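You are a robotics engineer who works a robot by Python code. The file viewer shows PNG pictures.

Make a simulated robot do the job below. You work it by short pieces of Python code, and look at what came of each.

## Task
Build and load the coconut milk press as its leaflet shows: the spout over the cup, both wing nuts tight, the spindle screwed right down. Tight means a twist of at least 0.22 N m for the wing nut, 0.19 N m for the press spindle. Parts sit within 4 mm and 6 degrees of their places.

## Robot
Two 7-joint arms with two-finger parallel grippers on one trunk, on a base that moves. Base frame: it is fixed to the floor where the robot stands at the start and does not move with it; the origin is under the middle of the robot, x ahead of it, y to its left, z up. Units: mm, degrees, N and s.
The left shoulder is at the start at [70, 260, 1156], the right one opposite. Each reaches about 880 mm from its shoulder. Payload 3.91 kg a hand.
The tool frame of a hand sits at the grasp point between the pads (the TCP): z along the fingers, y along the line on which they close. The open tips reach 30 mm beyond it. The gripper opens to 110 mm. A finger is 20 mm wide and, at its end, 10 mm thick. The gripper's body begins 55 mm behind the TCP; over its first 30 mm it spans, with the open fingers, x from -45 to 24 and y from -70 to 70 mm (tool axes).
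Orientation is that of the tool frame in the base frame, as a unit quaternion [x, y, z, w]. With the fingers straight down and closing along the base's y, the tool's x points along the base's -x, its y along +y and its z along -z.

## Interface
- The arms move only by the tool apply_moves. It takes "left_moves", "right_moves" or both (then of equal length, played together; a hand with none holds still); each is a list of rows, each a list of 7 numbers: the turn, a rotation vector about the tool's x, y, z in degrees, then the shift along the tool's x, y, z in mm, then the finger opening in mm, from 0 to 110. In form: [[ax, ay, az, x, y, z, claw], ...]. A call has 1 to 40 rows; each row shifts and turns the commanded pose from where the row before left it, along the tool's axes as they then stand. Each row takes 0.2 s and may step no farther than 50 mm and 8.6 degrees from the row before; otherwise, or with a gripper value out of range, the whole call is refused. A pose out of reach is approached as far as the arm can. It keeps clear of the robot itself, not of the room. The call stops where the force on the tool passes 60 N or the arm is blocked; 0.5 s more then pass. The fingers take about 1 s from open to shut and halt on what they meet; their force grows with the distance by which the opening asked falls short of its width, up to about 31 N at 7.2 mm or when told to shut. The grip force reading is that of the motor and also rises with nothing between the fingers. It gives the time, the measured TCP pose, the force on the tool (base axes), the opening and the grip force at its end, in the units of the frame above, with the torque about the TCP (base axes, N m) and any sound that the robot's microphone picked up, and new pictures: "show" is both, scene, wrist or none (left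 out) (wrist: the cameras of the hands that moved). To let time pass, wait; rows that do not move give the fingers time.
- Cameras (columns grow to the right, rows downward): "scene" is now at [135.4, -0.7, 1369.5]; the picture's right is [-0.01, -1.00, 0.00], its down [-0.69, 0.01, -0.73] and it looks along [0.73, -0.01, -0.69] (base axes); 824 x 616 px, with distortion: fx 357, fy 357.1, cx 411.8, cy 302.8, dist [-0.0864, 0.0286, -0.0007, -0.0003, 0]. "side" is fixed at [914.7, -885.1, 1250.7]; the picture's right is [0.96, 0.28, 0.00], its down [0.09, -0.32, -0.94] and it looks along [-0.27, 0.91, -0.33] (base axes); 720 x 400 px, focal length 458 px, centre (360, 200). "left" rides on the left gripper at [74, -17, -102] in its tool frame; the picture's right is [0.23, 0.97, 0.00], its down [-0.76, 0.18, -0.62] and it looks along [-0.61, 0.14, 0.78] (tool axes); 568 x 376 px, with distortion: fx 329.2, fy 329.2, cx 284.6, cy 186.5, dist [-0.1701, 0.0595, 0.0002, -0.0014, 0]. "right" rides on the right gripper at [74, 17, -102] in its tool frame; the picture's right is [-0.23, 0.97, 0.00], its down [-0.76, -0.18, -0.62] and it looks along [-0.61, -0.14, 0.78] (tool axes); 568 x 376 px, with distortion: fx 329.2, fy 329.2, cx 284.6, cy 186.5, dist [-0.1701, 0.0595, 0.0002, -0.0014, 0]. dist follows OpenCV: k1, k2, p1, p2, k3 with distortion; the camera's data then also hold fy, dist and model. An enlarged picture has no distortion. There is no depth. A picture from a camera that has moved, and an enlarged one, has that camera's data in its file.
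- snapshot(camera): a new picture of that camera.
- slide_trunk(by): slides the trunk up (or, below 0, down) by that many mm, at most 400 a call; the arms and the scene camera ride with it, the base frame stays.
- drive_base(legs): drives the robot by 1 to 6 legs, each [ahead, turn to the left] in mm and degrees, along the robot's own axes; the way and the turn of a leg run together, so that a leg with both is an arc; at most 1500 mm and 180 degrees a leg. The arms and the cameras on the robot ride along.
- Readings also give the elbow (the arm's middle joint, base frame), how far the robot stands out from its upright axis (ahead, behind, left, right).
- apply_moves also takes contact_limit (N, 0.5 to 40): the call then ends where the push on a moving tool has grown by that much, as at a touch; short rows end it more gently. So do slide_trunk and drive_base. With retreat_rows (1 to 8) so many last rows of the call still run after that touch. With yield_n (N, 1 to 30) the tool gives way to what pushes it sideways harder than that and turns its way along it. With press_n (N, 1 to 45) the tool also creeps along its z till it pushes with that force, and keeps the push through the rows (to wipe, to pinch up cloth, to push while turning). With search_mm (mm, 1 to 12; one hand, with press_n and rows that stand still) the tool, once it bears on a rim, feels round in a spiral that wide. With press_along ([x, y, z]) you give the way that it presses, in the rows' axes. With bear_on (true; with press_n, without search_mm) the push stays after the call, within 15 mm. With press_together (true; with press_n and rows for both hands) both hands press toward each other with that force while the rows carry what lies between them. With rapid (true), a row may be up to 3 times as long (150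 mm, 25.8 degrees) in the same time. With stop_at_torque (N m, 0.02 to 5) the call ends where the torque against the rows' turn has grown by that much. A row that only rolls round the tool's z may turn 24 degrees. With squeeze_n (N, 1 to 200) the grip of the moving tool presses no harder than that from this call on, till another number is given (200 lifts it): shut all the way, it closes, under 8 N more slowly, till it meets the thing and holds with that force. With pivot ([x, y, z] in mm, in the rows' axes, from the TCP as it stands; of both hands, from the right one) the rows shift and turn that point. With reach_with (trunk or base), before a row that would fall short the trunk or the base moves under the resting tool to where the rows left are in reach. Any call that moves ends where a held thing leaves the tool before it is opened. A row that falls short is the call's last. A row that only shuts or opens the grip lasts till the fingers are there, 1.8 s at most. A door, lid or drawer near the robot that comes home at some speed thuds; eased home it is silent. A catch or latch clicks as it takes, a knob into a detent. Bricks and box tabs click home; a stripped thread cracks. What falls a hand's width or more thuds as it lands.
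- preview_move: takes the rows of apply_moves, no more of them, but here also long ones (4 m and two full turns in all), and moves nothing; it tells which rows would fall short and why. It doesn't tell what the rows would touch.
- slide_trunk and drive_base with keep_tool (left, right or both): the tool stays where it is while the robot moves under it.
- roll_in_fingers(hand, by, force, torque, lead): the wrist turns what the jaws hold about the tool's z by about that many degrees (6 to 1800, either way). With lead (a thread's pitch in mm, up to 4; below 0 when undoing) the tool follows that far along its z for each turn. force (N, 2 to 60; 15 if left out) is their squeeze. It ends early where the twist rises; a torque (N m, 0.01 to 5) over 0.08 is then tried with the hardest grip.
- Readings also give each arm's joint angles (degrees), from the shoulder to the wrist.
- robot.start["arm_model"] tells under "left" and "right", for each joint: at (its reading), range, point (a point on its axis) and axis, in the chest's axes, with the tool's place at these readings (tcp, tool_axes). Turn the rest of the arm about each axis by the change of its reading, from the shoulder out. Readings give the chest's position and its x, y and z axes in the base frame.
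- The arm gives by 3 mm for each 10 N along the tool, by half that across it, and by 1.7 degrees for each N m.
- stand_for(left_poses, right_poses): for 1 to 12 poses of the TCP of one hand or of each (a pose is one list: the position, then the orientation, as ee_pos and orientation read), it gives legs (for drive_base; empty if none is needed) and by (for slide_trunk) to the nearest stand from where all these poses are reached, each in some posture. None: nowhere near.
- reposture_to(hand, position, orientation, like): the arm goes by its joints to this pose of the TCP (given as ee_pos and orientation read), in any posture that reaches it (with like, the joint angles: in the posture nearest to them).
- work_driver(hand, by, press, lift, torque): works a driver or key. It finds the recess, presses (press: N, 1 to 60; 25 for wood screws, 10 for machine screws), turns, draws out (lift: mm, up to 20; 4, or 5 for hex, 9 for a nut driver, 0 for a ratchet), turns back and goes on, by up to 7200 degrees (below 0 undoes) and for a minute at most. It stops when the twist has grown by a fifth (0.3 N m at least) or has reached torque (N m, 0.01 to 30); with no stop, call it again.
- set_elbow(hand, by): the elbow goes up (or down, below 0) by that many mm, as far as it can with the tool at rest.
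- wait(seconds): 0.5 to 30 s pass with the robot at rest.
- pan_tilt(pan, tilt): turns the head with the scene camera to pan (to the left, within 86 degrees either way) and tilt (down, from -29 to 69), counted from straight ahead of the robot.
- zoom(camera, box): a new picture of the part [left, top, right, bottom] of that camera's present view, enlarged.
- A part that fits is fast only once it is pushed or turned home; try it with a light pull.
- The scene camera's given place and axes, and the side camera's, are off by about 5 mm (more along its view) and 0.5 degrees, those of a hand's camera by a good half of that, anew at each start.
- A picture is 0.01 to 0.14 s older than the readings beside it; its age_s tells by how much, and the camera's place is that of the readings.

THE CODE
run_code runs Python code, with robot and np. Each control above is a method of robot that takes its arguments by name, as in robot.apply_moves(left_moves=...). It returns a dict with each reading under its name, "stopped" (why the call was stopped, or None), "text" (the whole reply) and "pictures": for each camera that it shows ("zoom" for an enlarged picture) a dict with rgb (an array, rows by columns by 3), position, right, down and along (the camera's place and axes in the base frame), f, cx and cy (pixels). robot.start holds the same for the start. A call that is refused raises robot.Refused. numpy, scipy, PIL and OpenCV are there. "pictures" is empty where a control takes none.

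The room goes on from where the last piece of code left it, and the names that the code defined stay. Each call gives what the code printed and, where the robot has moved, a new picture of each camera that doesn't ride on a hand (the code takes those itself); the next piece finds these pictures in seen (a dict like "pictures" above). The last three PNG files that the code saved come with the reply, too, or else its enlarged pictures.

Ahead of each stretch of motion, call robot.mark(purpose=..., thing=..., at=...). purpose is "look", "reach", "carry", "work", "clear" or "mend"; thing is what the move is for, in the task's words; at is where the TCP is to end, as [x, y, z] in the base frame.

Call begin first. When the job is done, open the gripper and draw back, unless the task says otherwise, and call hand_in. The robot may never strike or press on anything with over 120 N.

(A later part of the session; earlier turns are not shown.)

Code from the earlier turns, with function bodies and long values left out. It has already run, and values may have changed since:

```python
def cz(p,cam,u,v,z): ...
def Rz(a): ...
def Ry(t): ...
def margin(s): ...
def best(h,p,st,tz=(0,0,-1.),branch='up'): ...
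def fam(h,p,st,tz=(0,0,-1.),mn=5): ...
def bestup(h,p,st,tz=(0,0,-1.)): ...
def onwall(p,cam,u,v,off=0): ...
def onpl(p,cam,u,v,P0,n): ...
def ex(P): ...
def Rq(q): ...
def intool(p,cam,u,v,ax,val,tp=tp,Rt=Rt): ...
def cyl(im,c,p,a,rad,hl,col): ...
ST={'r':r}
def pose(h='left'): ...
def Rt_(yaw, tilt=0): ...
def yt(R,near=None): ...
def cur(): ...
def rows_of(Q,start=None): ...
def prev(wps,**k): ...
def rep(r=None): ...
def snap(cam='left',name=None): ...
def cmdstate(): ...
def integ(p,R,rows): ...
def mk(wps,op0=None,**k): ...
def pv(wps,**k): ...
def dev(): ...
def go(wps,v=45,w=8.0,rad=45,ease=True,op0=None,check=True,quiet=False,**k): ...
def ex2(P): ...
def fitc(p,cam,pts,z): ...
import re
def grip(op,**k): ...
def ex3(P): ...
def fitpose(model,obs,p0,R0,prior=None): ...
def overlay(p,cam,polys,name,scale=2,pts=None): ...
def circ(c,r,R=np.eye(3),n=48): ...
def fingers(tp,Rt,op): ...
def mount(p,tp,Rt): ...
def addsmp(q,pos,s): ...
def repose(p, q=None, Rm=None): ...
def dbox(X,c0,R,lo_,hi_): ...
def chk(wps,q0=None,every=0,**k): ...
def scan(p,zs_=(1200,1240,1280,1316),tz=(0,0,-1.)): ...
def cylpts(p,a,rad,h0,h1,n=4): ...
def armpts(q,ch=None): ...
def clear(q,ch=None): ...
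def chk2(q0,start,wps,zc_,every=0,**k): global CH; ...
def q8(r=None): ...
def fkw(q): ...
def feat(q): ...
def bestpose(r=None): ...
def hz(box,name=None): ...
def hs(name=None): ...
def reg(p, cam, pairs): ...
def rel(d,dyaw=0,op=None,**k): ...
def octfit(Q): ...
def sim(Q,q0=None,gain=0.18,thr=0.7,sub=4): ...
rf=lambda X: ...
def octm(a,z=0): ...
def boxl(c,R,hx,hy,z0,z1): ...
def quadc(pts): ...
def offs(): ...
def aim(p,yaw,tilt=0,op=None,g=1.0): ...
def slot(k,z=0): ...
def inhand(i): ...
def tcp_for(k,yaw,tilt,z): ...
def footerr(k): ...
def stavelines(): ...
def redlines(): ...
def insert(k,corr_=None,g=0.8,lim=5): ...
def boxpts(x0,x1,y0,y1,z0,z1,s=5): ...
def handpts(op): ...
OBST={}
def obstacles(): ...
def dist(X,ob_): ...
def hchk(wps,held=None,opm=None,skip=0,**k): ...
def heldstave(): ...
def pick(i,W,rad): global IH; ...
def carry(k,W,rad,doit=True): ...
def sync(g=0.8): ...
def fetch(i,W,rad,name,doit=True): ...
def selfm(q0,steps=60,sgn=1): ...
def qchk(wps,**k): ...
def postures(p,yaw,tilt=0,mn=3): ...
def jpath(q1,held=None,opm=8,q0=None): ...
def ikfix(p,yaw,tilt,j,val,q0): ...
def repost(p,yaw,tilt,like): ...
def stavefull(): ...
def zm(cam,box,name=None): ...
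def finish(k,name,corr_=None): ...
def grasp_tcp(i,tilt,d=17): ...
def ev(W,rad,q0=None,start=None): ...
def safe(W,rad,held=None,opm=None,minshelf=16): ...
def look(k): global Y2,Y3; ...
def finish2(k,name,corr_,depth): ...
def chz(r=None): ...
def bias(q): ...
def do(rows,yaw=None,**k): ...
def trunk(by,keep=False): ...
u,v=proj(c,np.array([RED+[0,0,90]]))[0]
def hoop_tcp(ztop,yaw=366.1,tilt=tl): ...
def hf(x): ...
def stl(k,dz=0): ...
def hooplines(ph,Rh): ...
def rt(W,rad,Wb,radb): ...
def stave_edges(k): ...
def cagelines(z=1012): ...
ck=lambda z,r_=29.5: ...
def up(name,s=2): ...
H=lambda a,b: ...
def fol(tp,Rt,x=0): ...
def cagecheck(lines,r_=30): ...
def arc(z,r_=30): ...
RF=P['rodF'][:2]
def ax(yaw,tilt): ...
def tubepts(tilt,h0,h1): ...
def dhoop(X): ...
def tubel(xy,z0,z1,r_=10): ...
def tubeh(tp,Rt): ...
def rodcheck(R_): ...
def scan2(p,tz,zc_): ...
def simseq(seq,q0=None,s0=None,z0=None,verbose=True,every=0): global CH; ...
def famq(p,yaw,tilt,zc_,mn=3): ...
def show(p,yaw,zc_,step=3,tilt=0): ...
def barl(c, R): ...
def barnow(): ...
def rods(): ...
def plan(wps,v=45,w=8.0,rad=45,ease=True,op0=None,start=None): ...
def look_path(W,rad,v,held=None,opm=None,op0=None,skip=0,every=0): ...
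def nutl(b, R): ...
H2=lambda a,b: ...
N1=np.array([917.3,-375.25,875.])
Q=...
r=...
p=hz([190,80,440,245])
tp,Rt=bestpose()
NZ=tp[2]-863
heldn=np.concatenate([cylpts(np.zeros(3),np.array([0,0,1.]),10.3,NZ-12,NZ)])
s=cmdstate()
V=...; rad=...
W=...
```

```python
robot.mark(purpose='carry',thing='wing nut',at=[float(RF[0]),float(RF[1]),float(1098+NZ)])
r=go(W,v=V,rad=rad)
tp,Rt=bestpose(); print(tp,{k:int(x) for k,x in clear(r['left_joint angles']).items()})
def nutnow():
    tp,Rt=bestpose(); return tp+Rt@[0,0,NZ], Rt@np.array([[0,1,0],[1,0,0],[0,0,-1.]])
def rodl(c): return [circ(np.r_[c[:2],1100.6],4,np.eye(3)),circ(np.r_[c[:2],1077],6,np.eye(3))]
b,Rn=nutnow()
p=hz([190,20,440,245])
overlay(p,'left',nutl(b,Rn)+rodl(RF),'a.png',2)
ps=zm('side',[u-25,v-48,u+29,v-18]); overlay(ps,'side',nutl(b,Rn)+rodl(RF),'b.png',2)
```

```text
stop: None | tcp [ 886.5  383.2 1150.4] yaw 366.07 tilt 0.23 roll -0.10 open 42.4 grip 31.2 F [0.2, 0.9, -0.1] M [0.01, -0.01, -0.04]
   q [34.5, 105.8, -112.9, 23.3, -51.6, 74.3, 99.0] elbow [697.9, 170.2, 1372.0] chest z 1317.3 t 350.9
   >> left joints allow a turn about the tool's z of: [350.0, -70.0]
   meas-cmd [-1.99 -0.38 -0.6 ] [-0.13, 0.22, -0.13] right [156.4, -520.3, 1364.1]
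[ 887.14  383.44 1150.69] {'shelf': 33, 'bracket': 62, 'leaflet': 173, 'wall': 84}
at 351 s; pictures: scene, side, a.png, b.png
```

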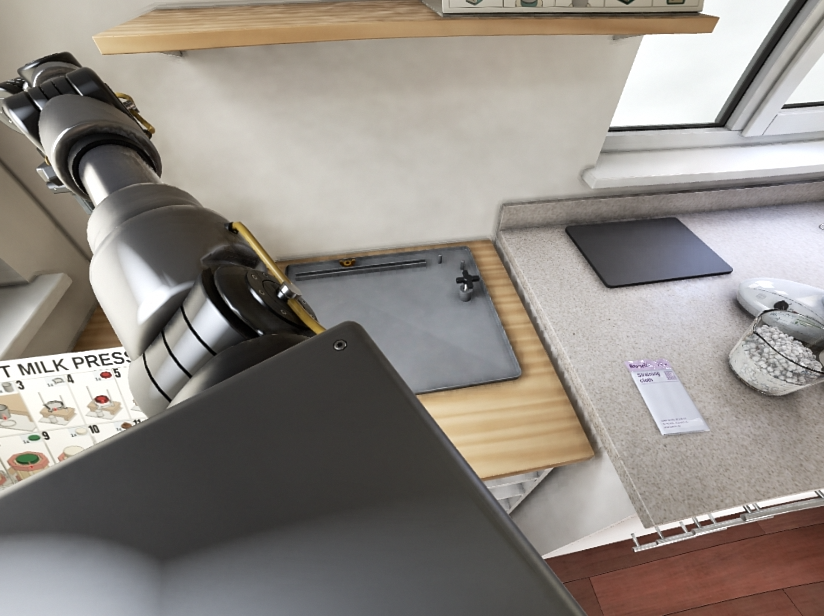

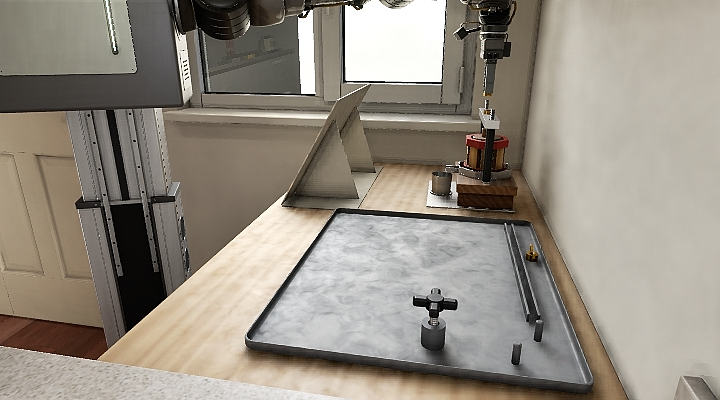

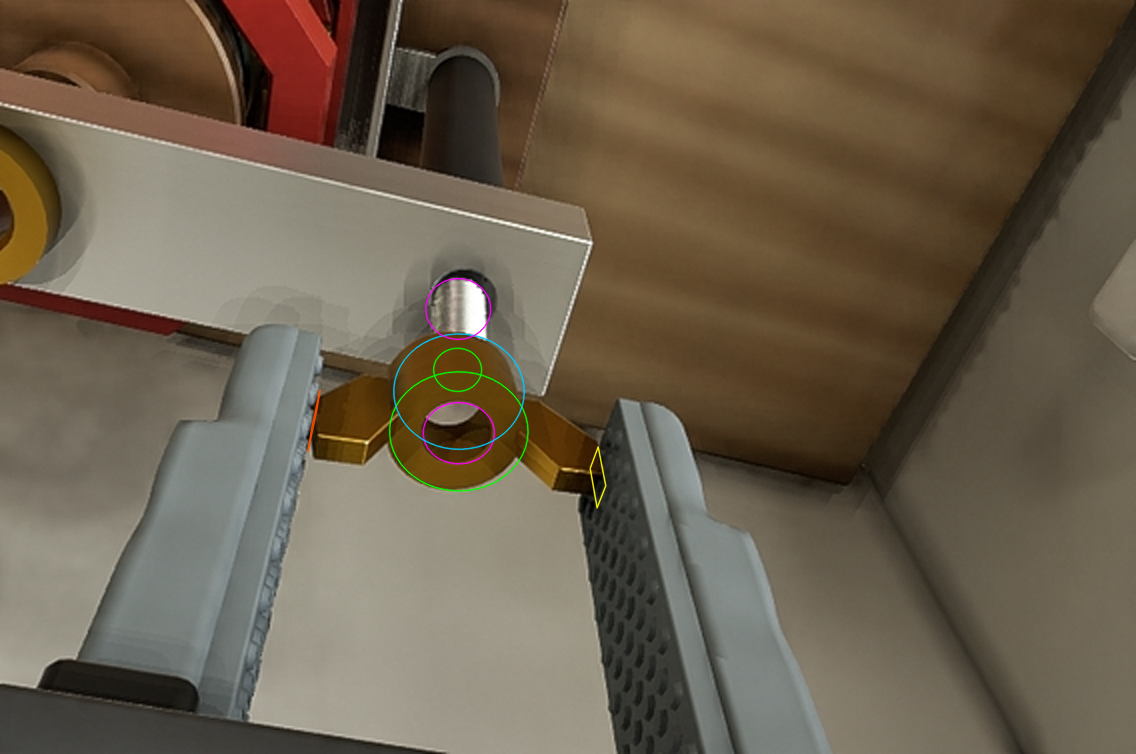

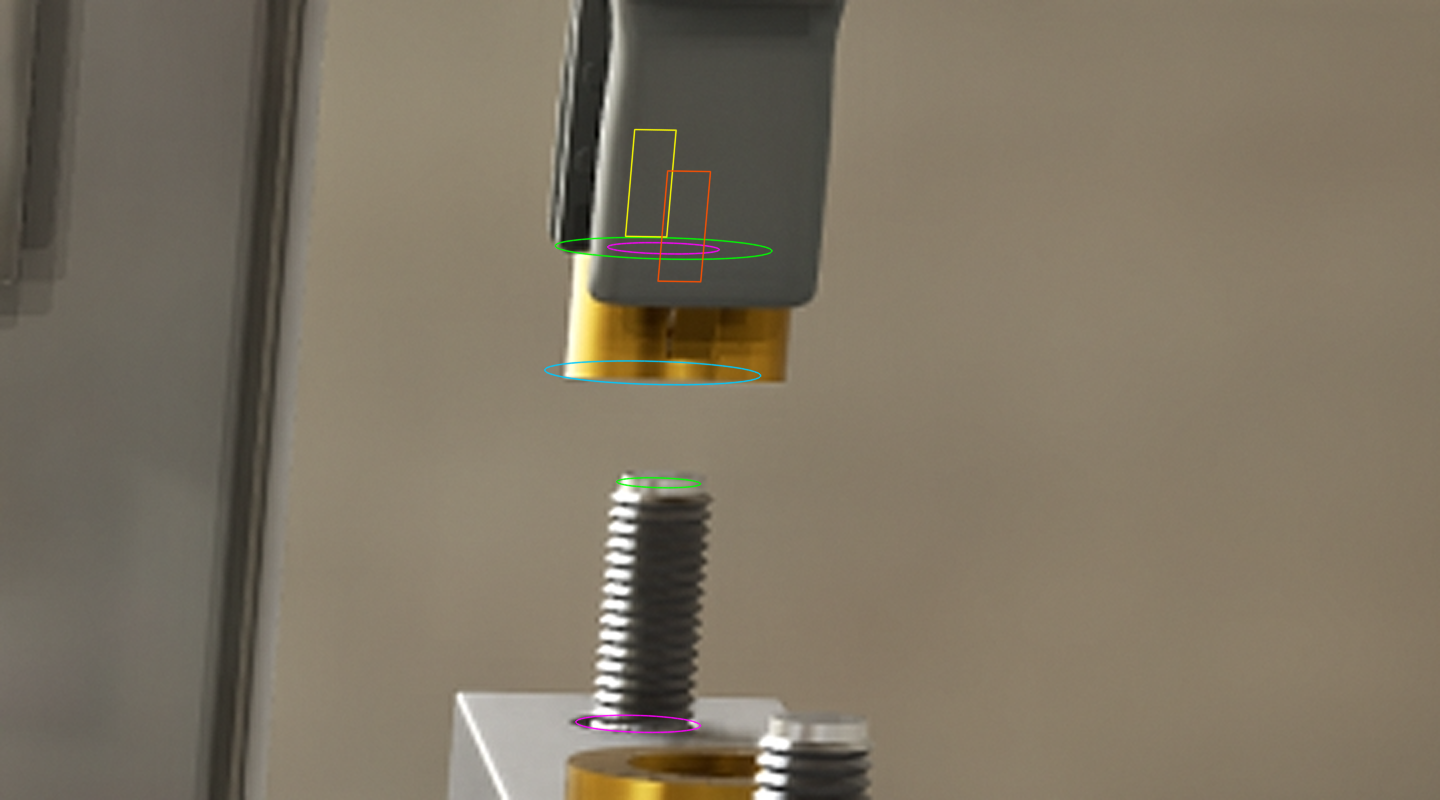

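```python
p=hz([190,80,440,245])
p['rgb']=np.clip((p['rgb']/255.)**0.7*255,0,255).astype(np.uint8)
overlay(p,'left',nutl(b,Rn)+rodl(RF),'a.png',2)
ps=zm('side',[u-14,v-42,u+16,v-25]); overlay(ps,'side',nutl(b+[2.1,0,0],Rn)+rodl(RF+[0.4,0]),'b.png',2)
```

```text
at 351 s; pictures: a.png, b.png
```

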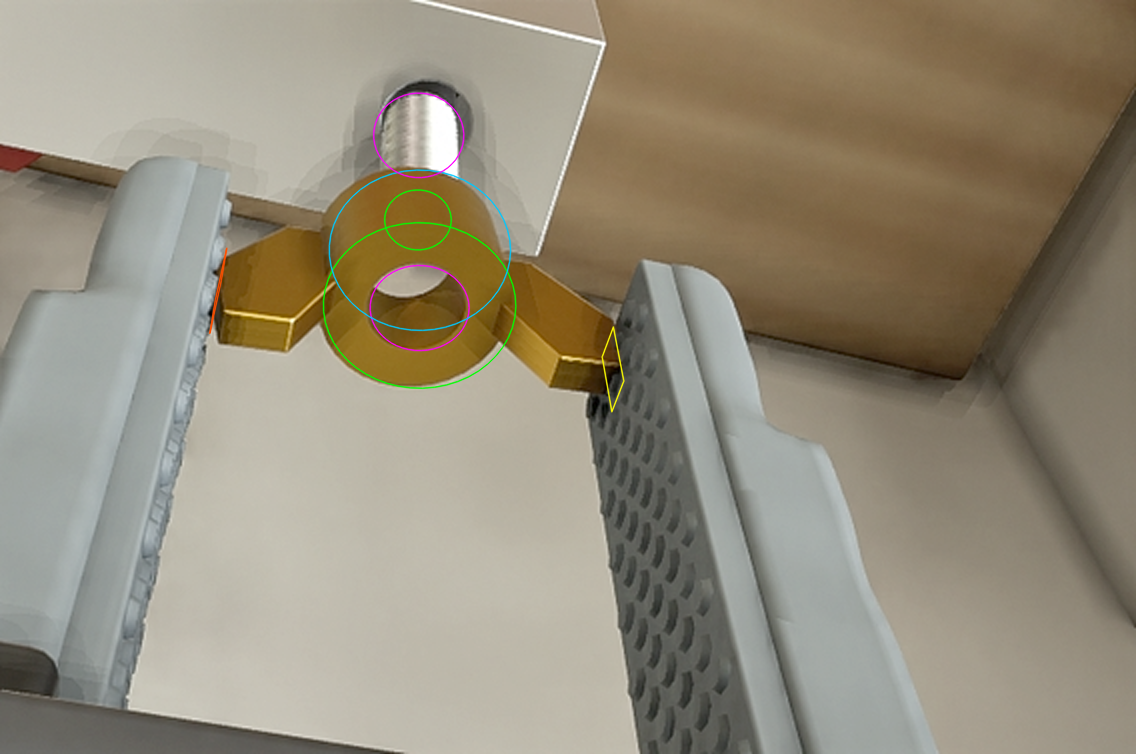

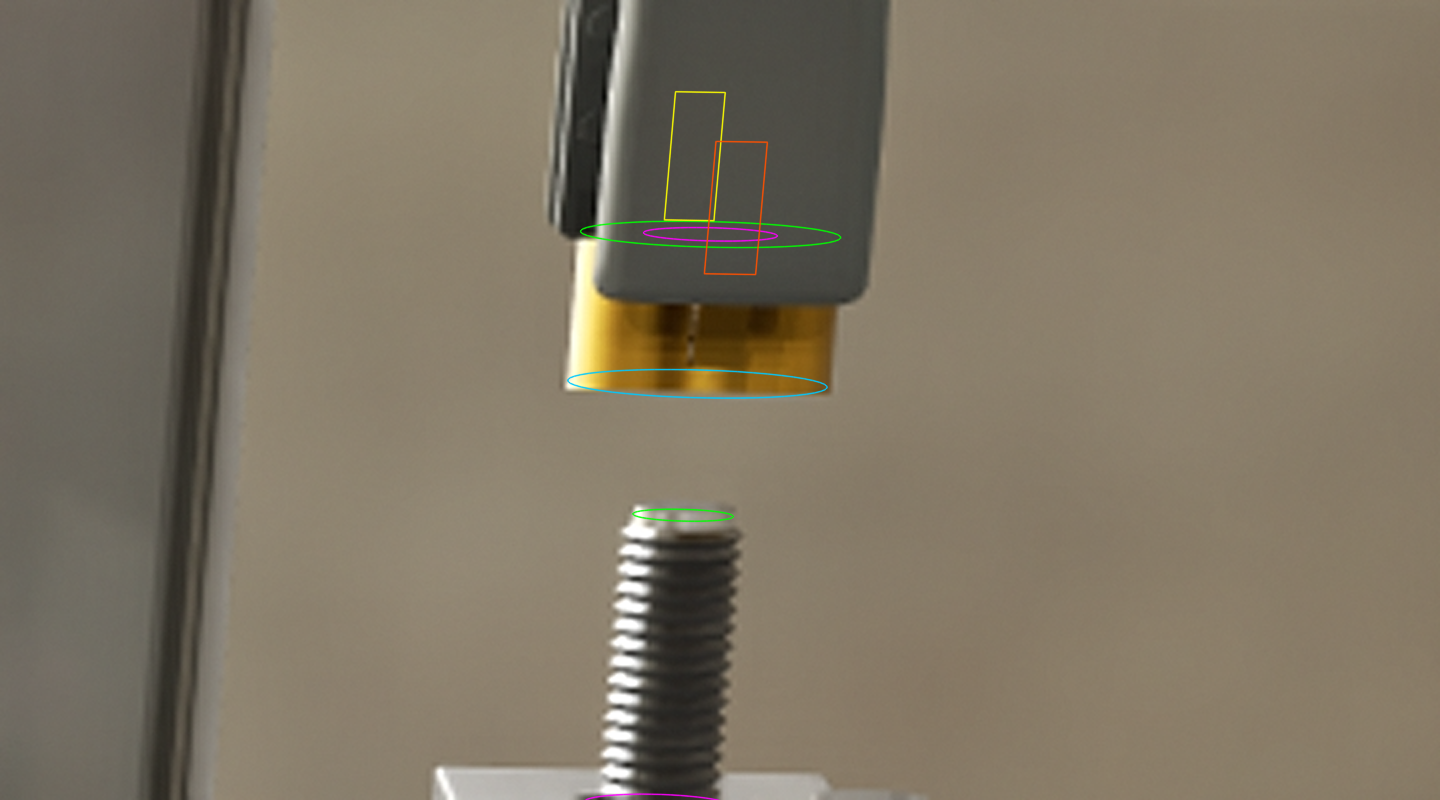

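```python
print(b,RF)
dy=(RF[1]+0.3)-(b[1]-1.35); print(dy)
W=[rel([-0.3,dy,-5]),rel([-0.3,dy,-17])]
r=go(W,v=2.2,rad=2,ease=False,contact_limit=2.0)
b,Rn=nutnow(); print(b)
p=hz([190,80,440,245]); p['rgb']=np.clip((p['rgb']/255.)**0.7*255,0,255).astype(np.uint8)
overlay(p,'left',nutl(b,Rn)+rodl(RF),'a.png',2)
ps=zm('side',[u-14,v-39,u+16,v-22]); overlay(ps,'side',nutl(b+[2.1,0,0],Rn)+rodl(RF+[0.4,0]),'b.png',2)
```

```text
[ 887.02  383.35 1111.26] [888.49 383.58]
1.874930253666605
stop: stopped in row 7 (left hand): the force on the tool changed by as much as was asked; the commanded pose now lies on the row's line, as far along as the tool got | tcp [ 886.7  385.1 1139.5] yaw 366.07 tilt 0.23 roll -0.10 open 42.4 grip 31.1 F [0.5, 0.4, -0.4] M [0.0, -0.04, 0.02]
   q [37.4, 105.5, -114.9, 23.9, -50.5, 72.8, 99.9] elbow [694.7, 173.0, 1367.5] chest z 1317.3 t 352.9
   >> left joints allow a turn about the tool's z of: [350.0, -70.0]
   >> stopped in row 7 (left hand): the force on the tool changed by as much as was asked; the commanded pose now lies on the row's line, as far along as the tool got
   meas-cmd [-1.49 -0.35  0.  ] [-0.13, 0.22, -0.13] right [156.3, -520.1, 1364.2]
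[ 886.57  385.17 1100.28]
at 353 s; pictures: scene, side, a.png, b.png
```

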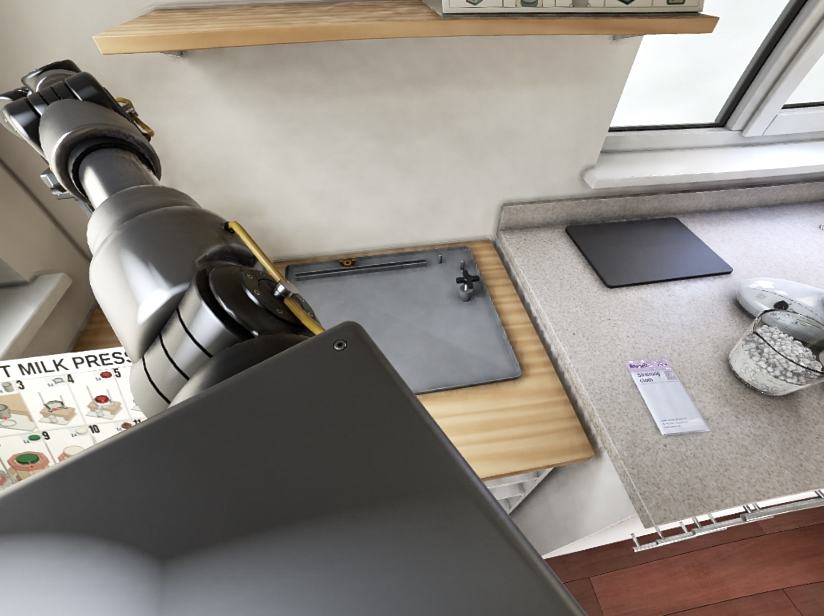

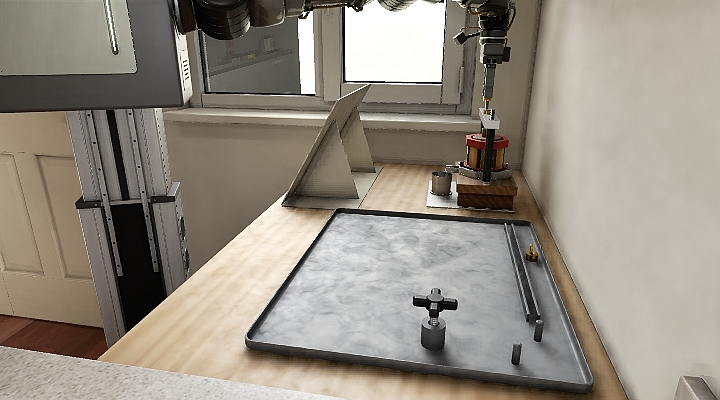

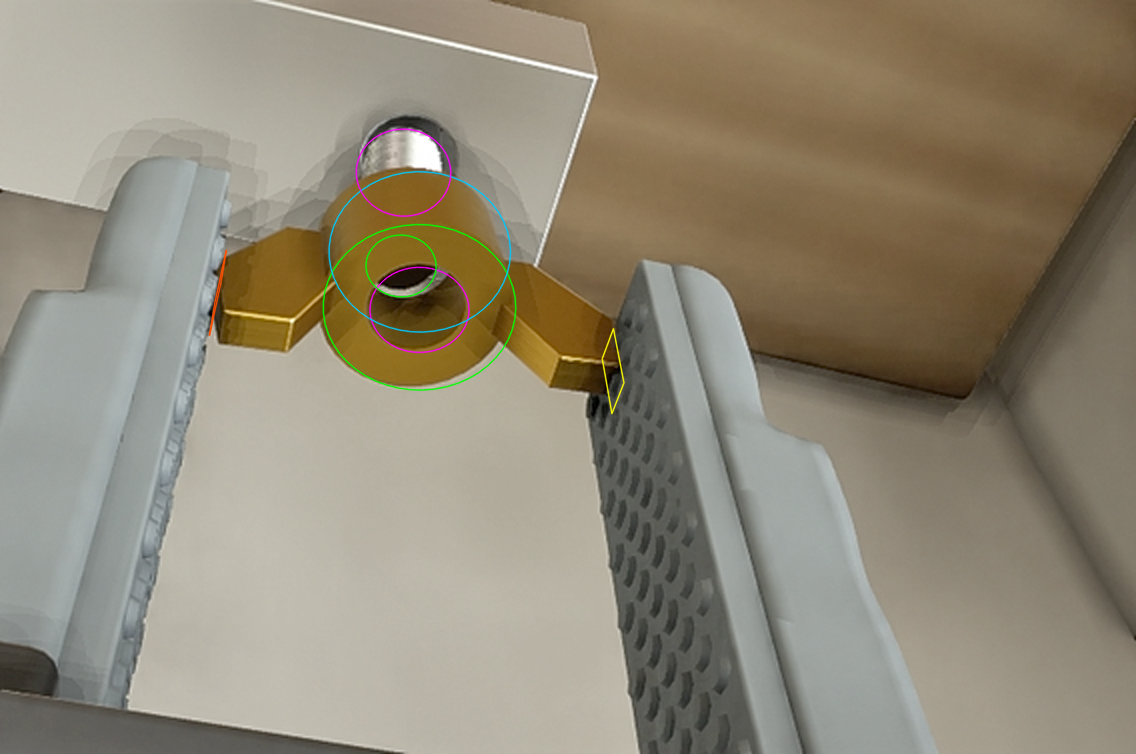

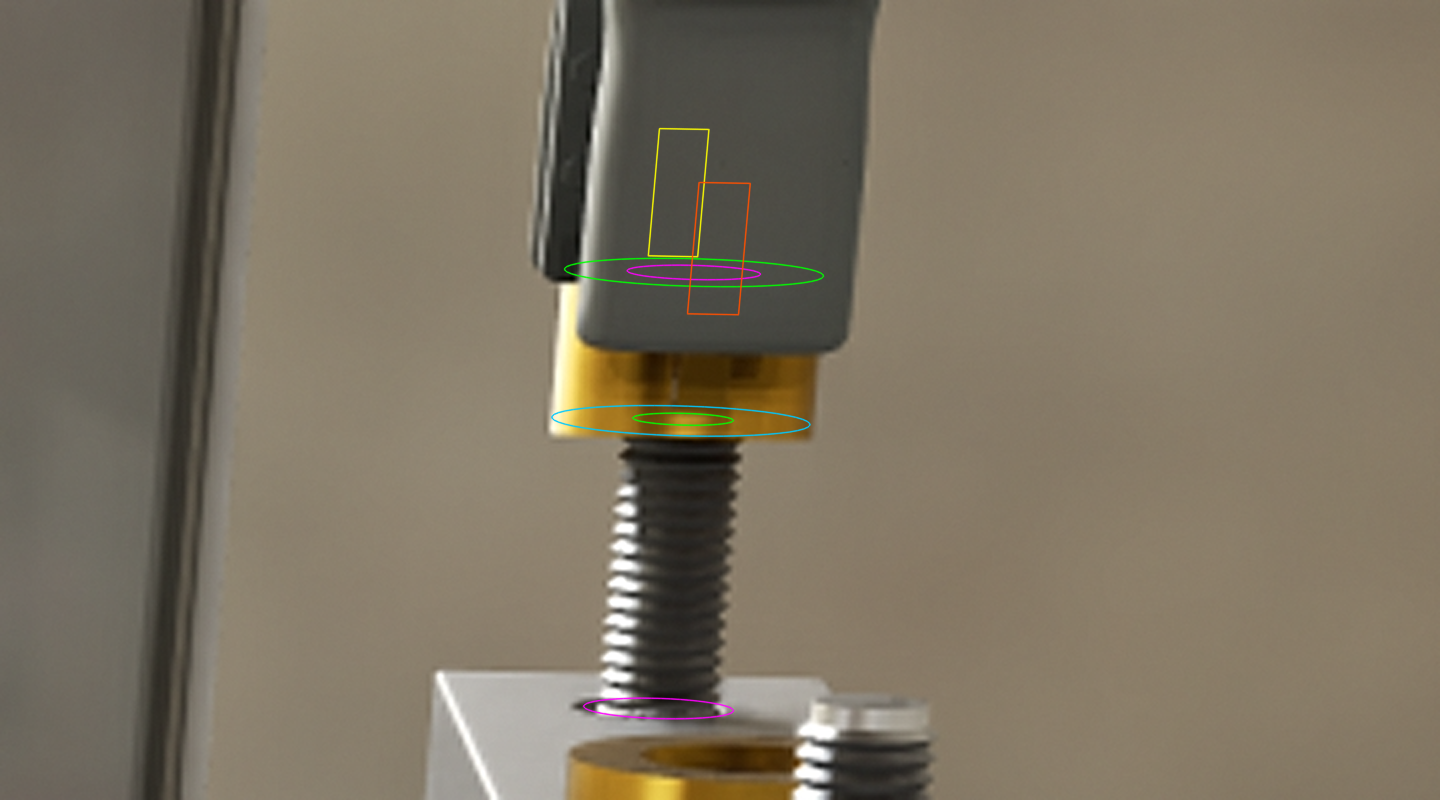

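```python
robot.mark(purpose='work',thing='wing nut',at=[float(RF[0]),float(RF[1]),float(1098+NZ)])
r=grip(46.5)
def views(c,box=[190,80,440,245],vv=-39):
    global p,ps
    b,Rn=nutnow()
    p=hz(box); p['rgb']=np.clip((p['rgb']/255.)**0.7*255,0,255).astype(np.uint8)
    overlay(p,'left',nutl(b,Rn)+rodl(c),'a.png',2)
    ps=zm('side',[u-14,v+vv,u+16,v+vv+17]); overlay(ps,'side',nutl(b+[2.1,0,0],Rn)+rodl(c+[0.4,0]),'b.png',2); print('nut base by hand',b)
views(RF)
```

```text
stop: None | tcp [ 887.   385.  1139.4] yaw 366.07 tilt 0.23 roll -0.10 open 46.3 grip 0.0 F [-0.1, -0.8, 0.5] M [-0.04, 0.03, 0.01]
   q [37.4, 105.5, -115.0, 23.8, -50.3, 72.9, 100.1] elbow [694.7, 173.0, 1367.5] chest z 1317.3 t 353.6
   >> left joints allow a turn about the tool's z of: [350.0, -70.0]
nut base by hand [ 886.94  385.51 1100.8 ]
at 354 s; pictures: scene, side, a.png, b.png
```

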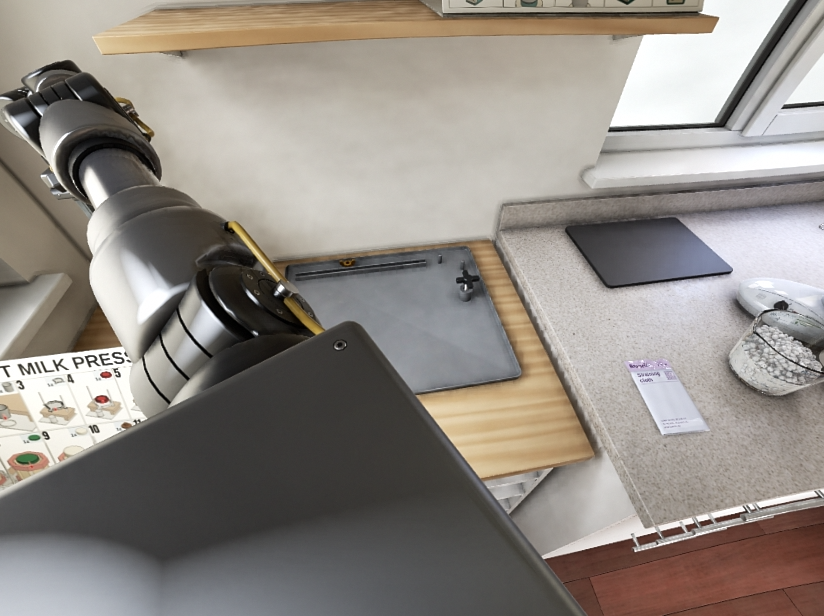

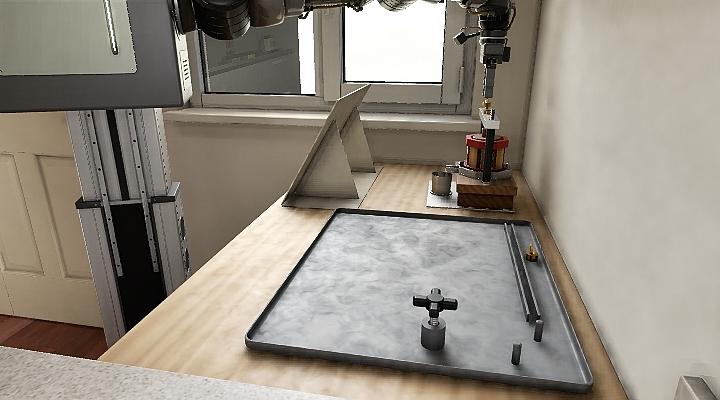

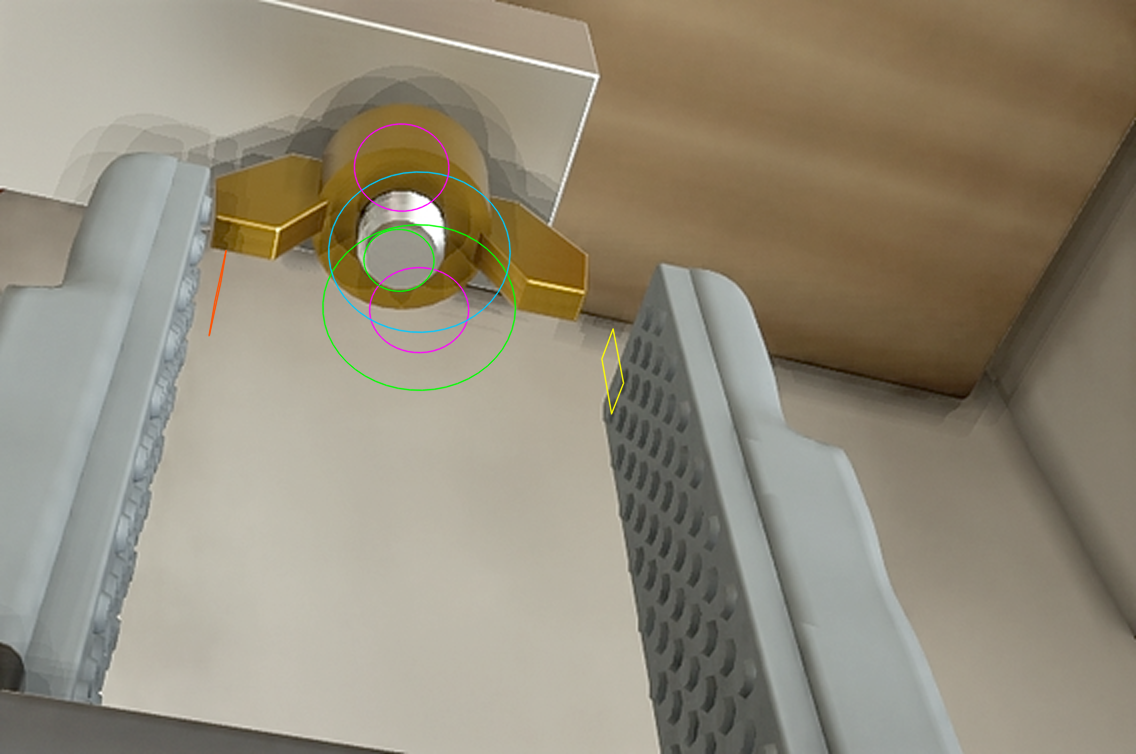

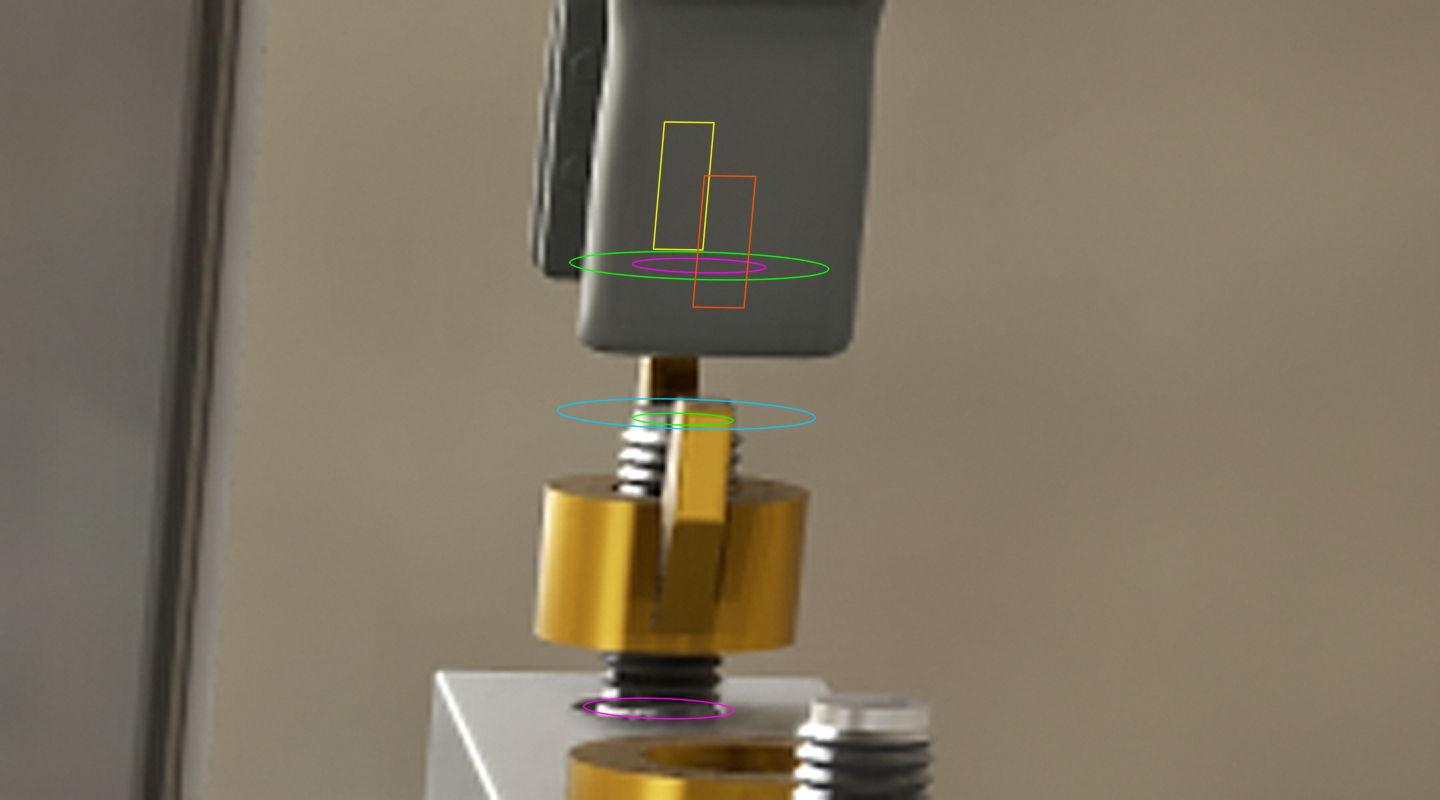

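```python
a=cz(p,'left',*H2(246,238),1104.4); b_=cz(p,'left',*H2(553,298),1104.4); print(a,b_,(a+b_)/2,np.degrees(np.arctan2(*(b_-a)[[1,0]])),np.linalg.norm(a-b_))
print(cz(p,'left',*H2(399,262),1101.),bestpose()[0],cmdstate())
s=cmdstate()
seq=[('go',[rel([0.4,-1.9,-20],54,54)],1),('go',[[*(s[:3]+[0.4,-1.9,-20]),133,0,28]],1),('go',[[*(s[:3]+[0.4,-1.9,-20]),326,0,28]],1),('go',[[*(s[:3]+[0.4,-1.9,-20]),133,0,28]],1)]
simseq(seq);
```

```text
[ 889.34  366.24 1104.4 ] [ 885.25  401.   1104.4 ] [ 887.29  383.62 1104.4 ] 96.70769000294094 34.990386261349805
[ 888.46  383.64 1101.  ] [ 887.06  385.59 1140.23] [ 888.19  385.45 1139.5   366.2    -0.     46.5 ]
go {'n': 9, 'err': 0.0, 'shelf': 40, 'leaf': 168, 'wall': 83, 'low': 1229, 'marg': 23, 'end': [41, 105, -116, 26, -50, 69, 155], 'z': 1317}
go {'n': 38, 'err': 0.0, 'shelf': 44, 'leaf': 171, 'wall': 83, 'low': 1229, 'marg': 5, 'end': [35, 110, -141, 37, 35, 65, -61], 'z': 1317}
go {'n': 26, 'err': 0.0, 'shelf': 44, 'leaf': 170, 'wall': 83, 'low': 1229, 'marg': 7, 'end': [40, 106, -115, 28, -48, 68, 63], 'z': 1317}
go {'n': 26, 'err': 0.0, 'shelf': 44, 'leaf': 173, 'wall': 82, 'low': 1229, 'marg': 14, 'end': [31, 111, -133, 42, 22, 65, -72], 'z': 1317}
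at 354 s; pictures: none, as the robot has not moved
```

```python
robot.mark(purpose='work',thing='wing nut',at=[float(RF[0]),float(RF[1]),1119.5])
s=cmdstate()
W=[rel([0.3,-1.5,-6],20,54),rel([0.4,-1.9,-20],54.8,54)]
r=go(W,v=4,rad=3,op0=54,contact_limit=5)
def roll(deg,op,w=24,ease=True):
    # deg>0: clockwise from above
    n=int(np.ceil(abs(deg)/w+(0.9 if ease else 0))); wt=np.ones(n)
    if ease and n>2: wt[0]=wt[-1]=.55
    d=wt/wt.sum()*deg; assert np.abs(d).max()<=24.001
    return [[0,0,float(x),0,0,0,op] for x in d]
def dor(rows,**k):
    y=ST['yaw']-sum(x[2] for x in rows); c0=ST['cmd'][0].copy(); sh=any(abs(x[3])+abs(x[4])+abs(x[5])>0 for x in rows); y0=ST['yaw']
    r=do(rows,yaw=y,**k)
    if r['stopped']:
        m=re.search(r'row (\d+)',r['stopped']); n=int(m.group(1)) if m else len(rows)
        ST['yaw']=yt(pose()[1],y0-sum(x[2] for x in rows[:n]))[0]
    print('stop:',r['stopped'],'| tcp',np.round(bestpose()[0],1),'yaw %.1f'%ST['yaw'],'open',r['left_opening'],'grip',r['left_finger_force'],'F',r['left_contact_force'],'M',r['left_moment'],'q',np.round(r['left_joint angles']).astype(int).tolist(),'t',r['time'],[l for l in r['text'].split('\n') if 'ound' in l or 'hear' in l])
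    return r
if not r['stopped']:
    r=dor([[0,0,0,0,0,0,28]])
    views(RF,vv=-37)
```

```text
stop: None | tcp [ 887.1  382.3 1120.1] yaw 420.93 tilt 0.16 roll -0.04 open 54.5 grip 0.1 F [0.1, -0.3, 0.7] M [-0.01, 0.04, 0.01]
   q [45.9, 102.0, -122.9, 18.6, -54.1, 73.4, 151.2] elbow [696.9, 172.4, 1340.8] chest z 1317.3 t 355.9
   >> left joints allow a turn about the tool's z of: [360.0, -20.0]
   meas-cmd [-1.49 -1.25  0.6 ] [-0.16, 0.04, -0.07] right [156.3, -520.2, 1364.1]
stop: None | tcp [ 886.5  384.  1119.1] yaw 421.2 open 28.4 grip 0.1 F [0.7, -0.2, 0.2] M [-0.03, -0.03, 0.0] q [46, 102, -123, 19, -54, 73, 151] t 356.8 []
nut base by hand [ 886.43  383.91 1079.71]
at 357 s; pictures: scene, side, a.png, b.png
```

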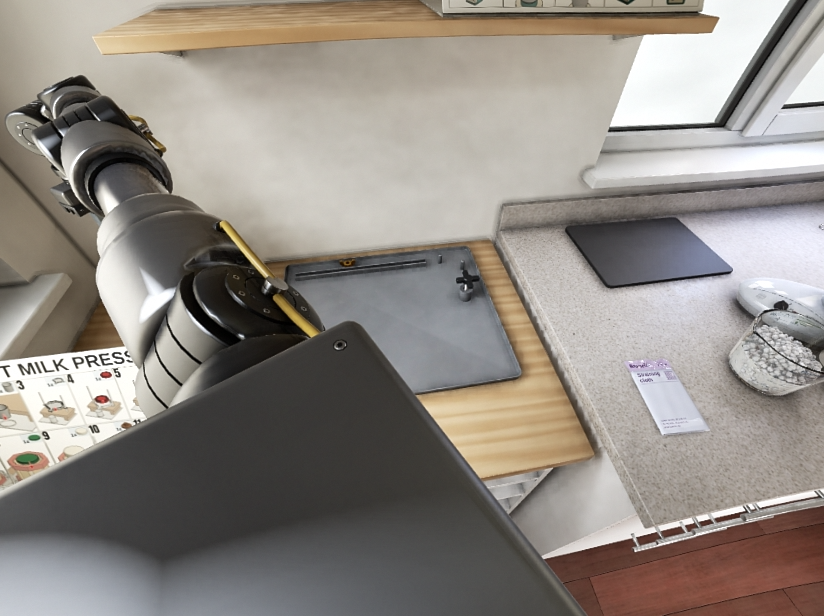

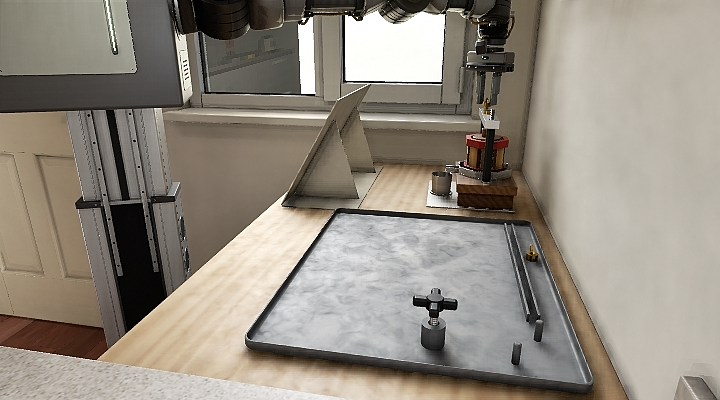

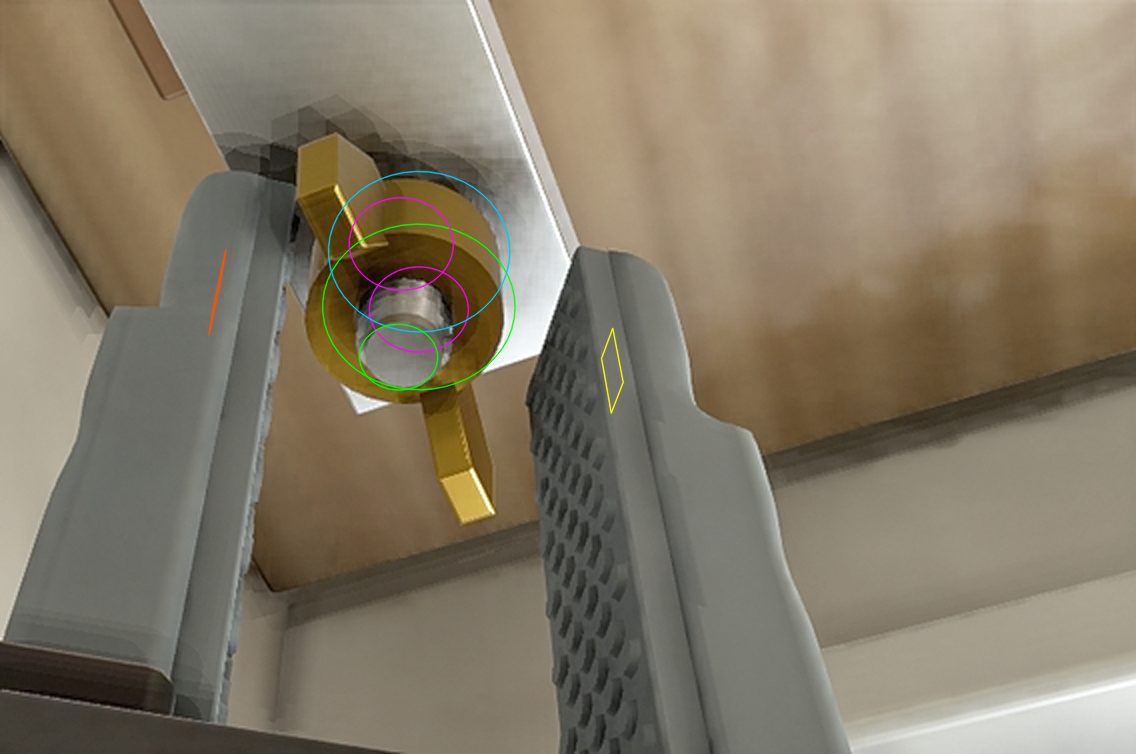

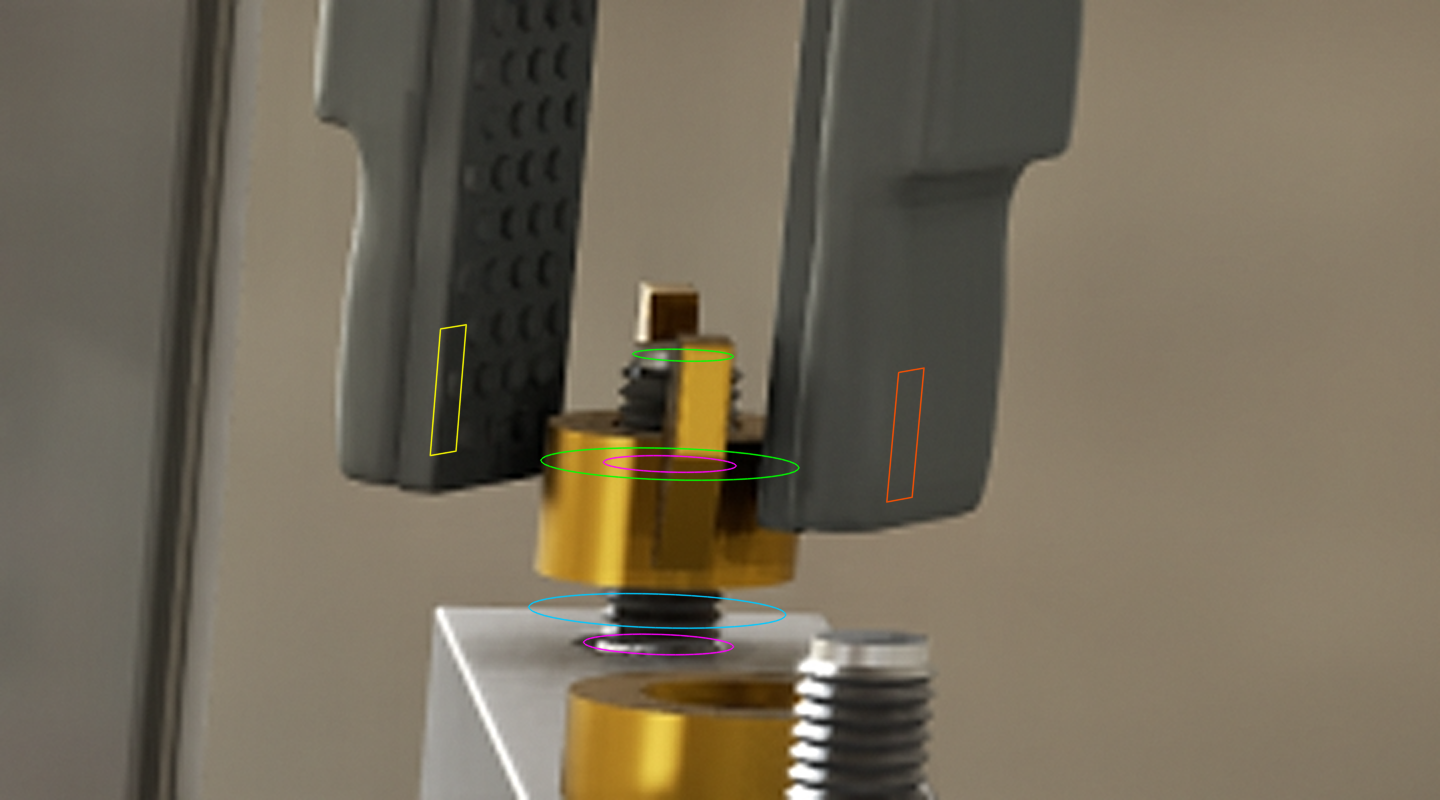

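```python
def shiftrow(d,deg,op):
    x=ST['cmd'][1].T@np.array(d,float); return [0,0,deg,*[float(a) for a in x],op]
rows=[shiftrow([1.0,-0.5,0],8,28)]+roll(280,28,w=18)[0:]
r=dor(rows,stop_at_torque=0.15)
views(RF,vv=-37)
```

```text
stop: None | tcp [ 888.1  383.2 1120.2] yaw 133.0 open 27.9 grip 0.4 F [0.7, 0.6, 0.3] M [-0.01, -0.02, -0.03] q [31, 112, -131, 42, 19, 66, -74] t 360.9 []
nut base by hand [ 888.08  383.07 1080.72]
at 361 s; pictures: scene, side, a.png, b.png
```

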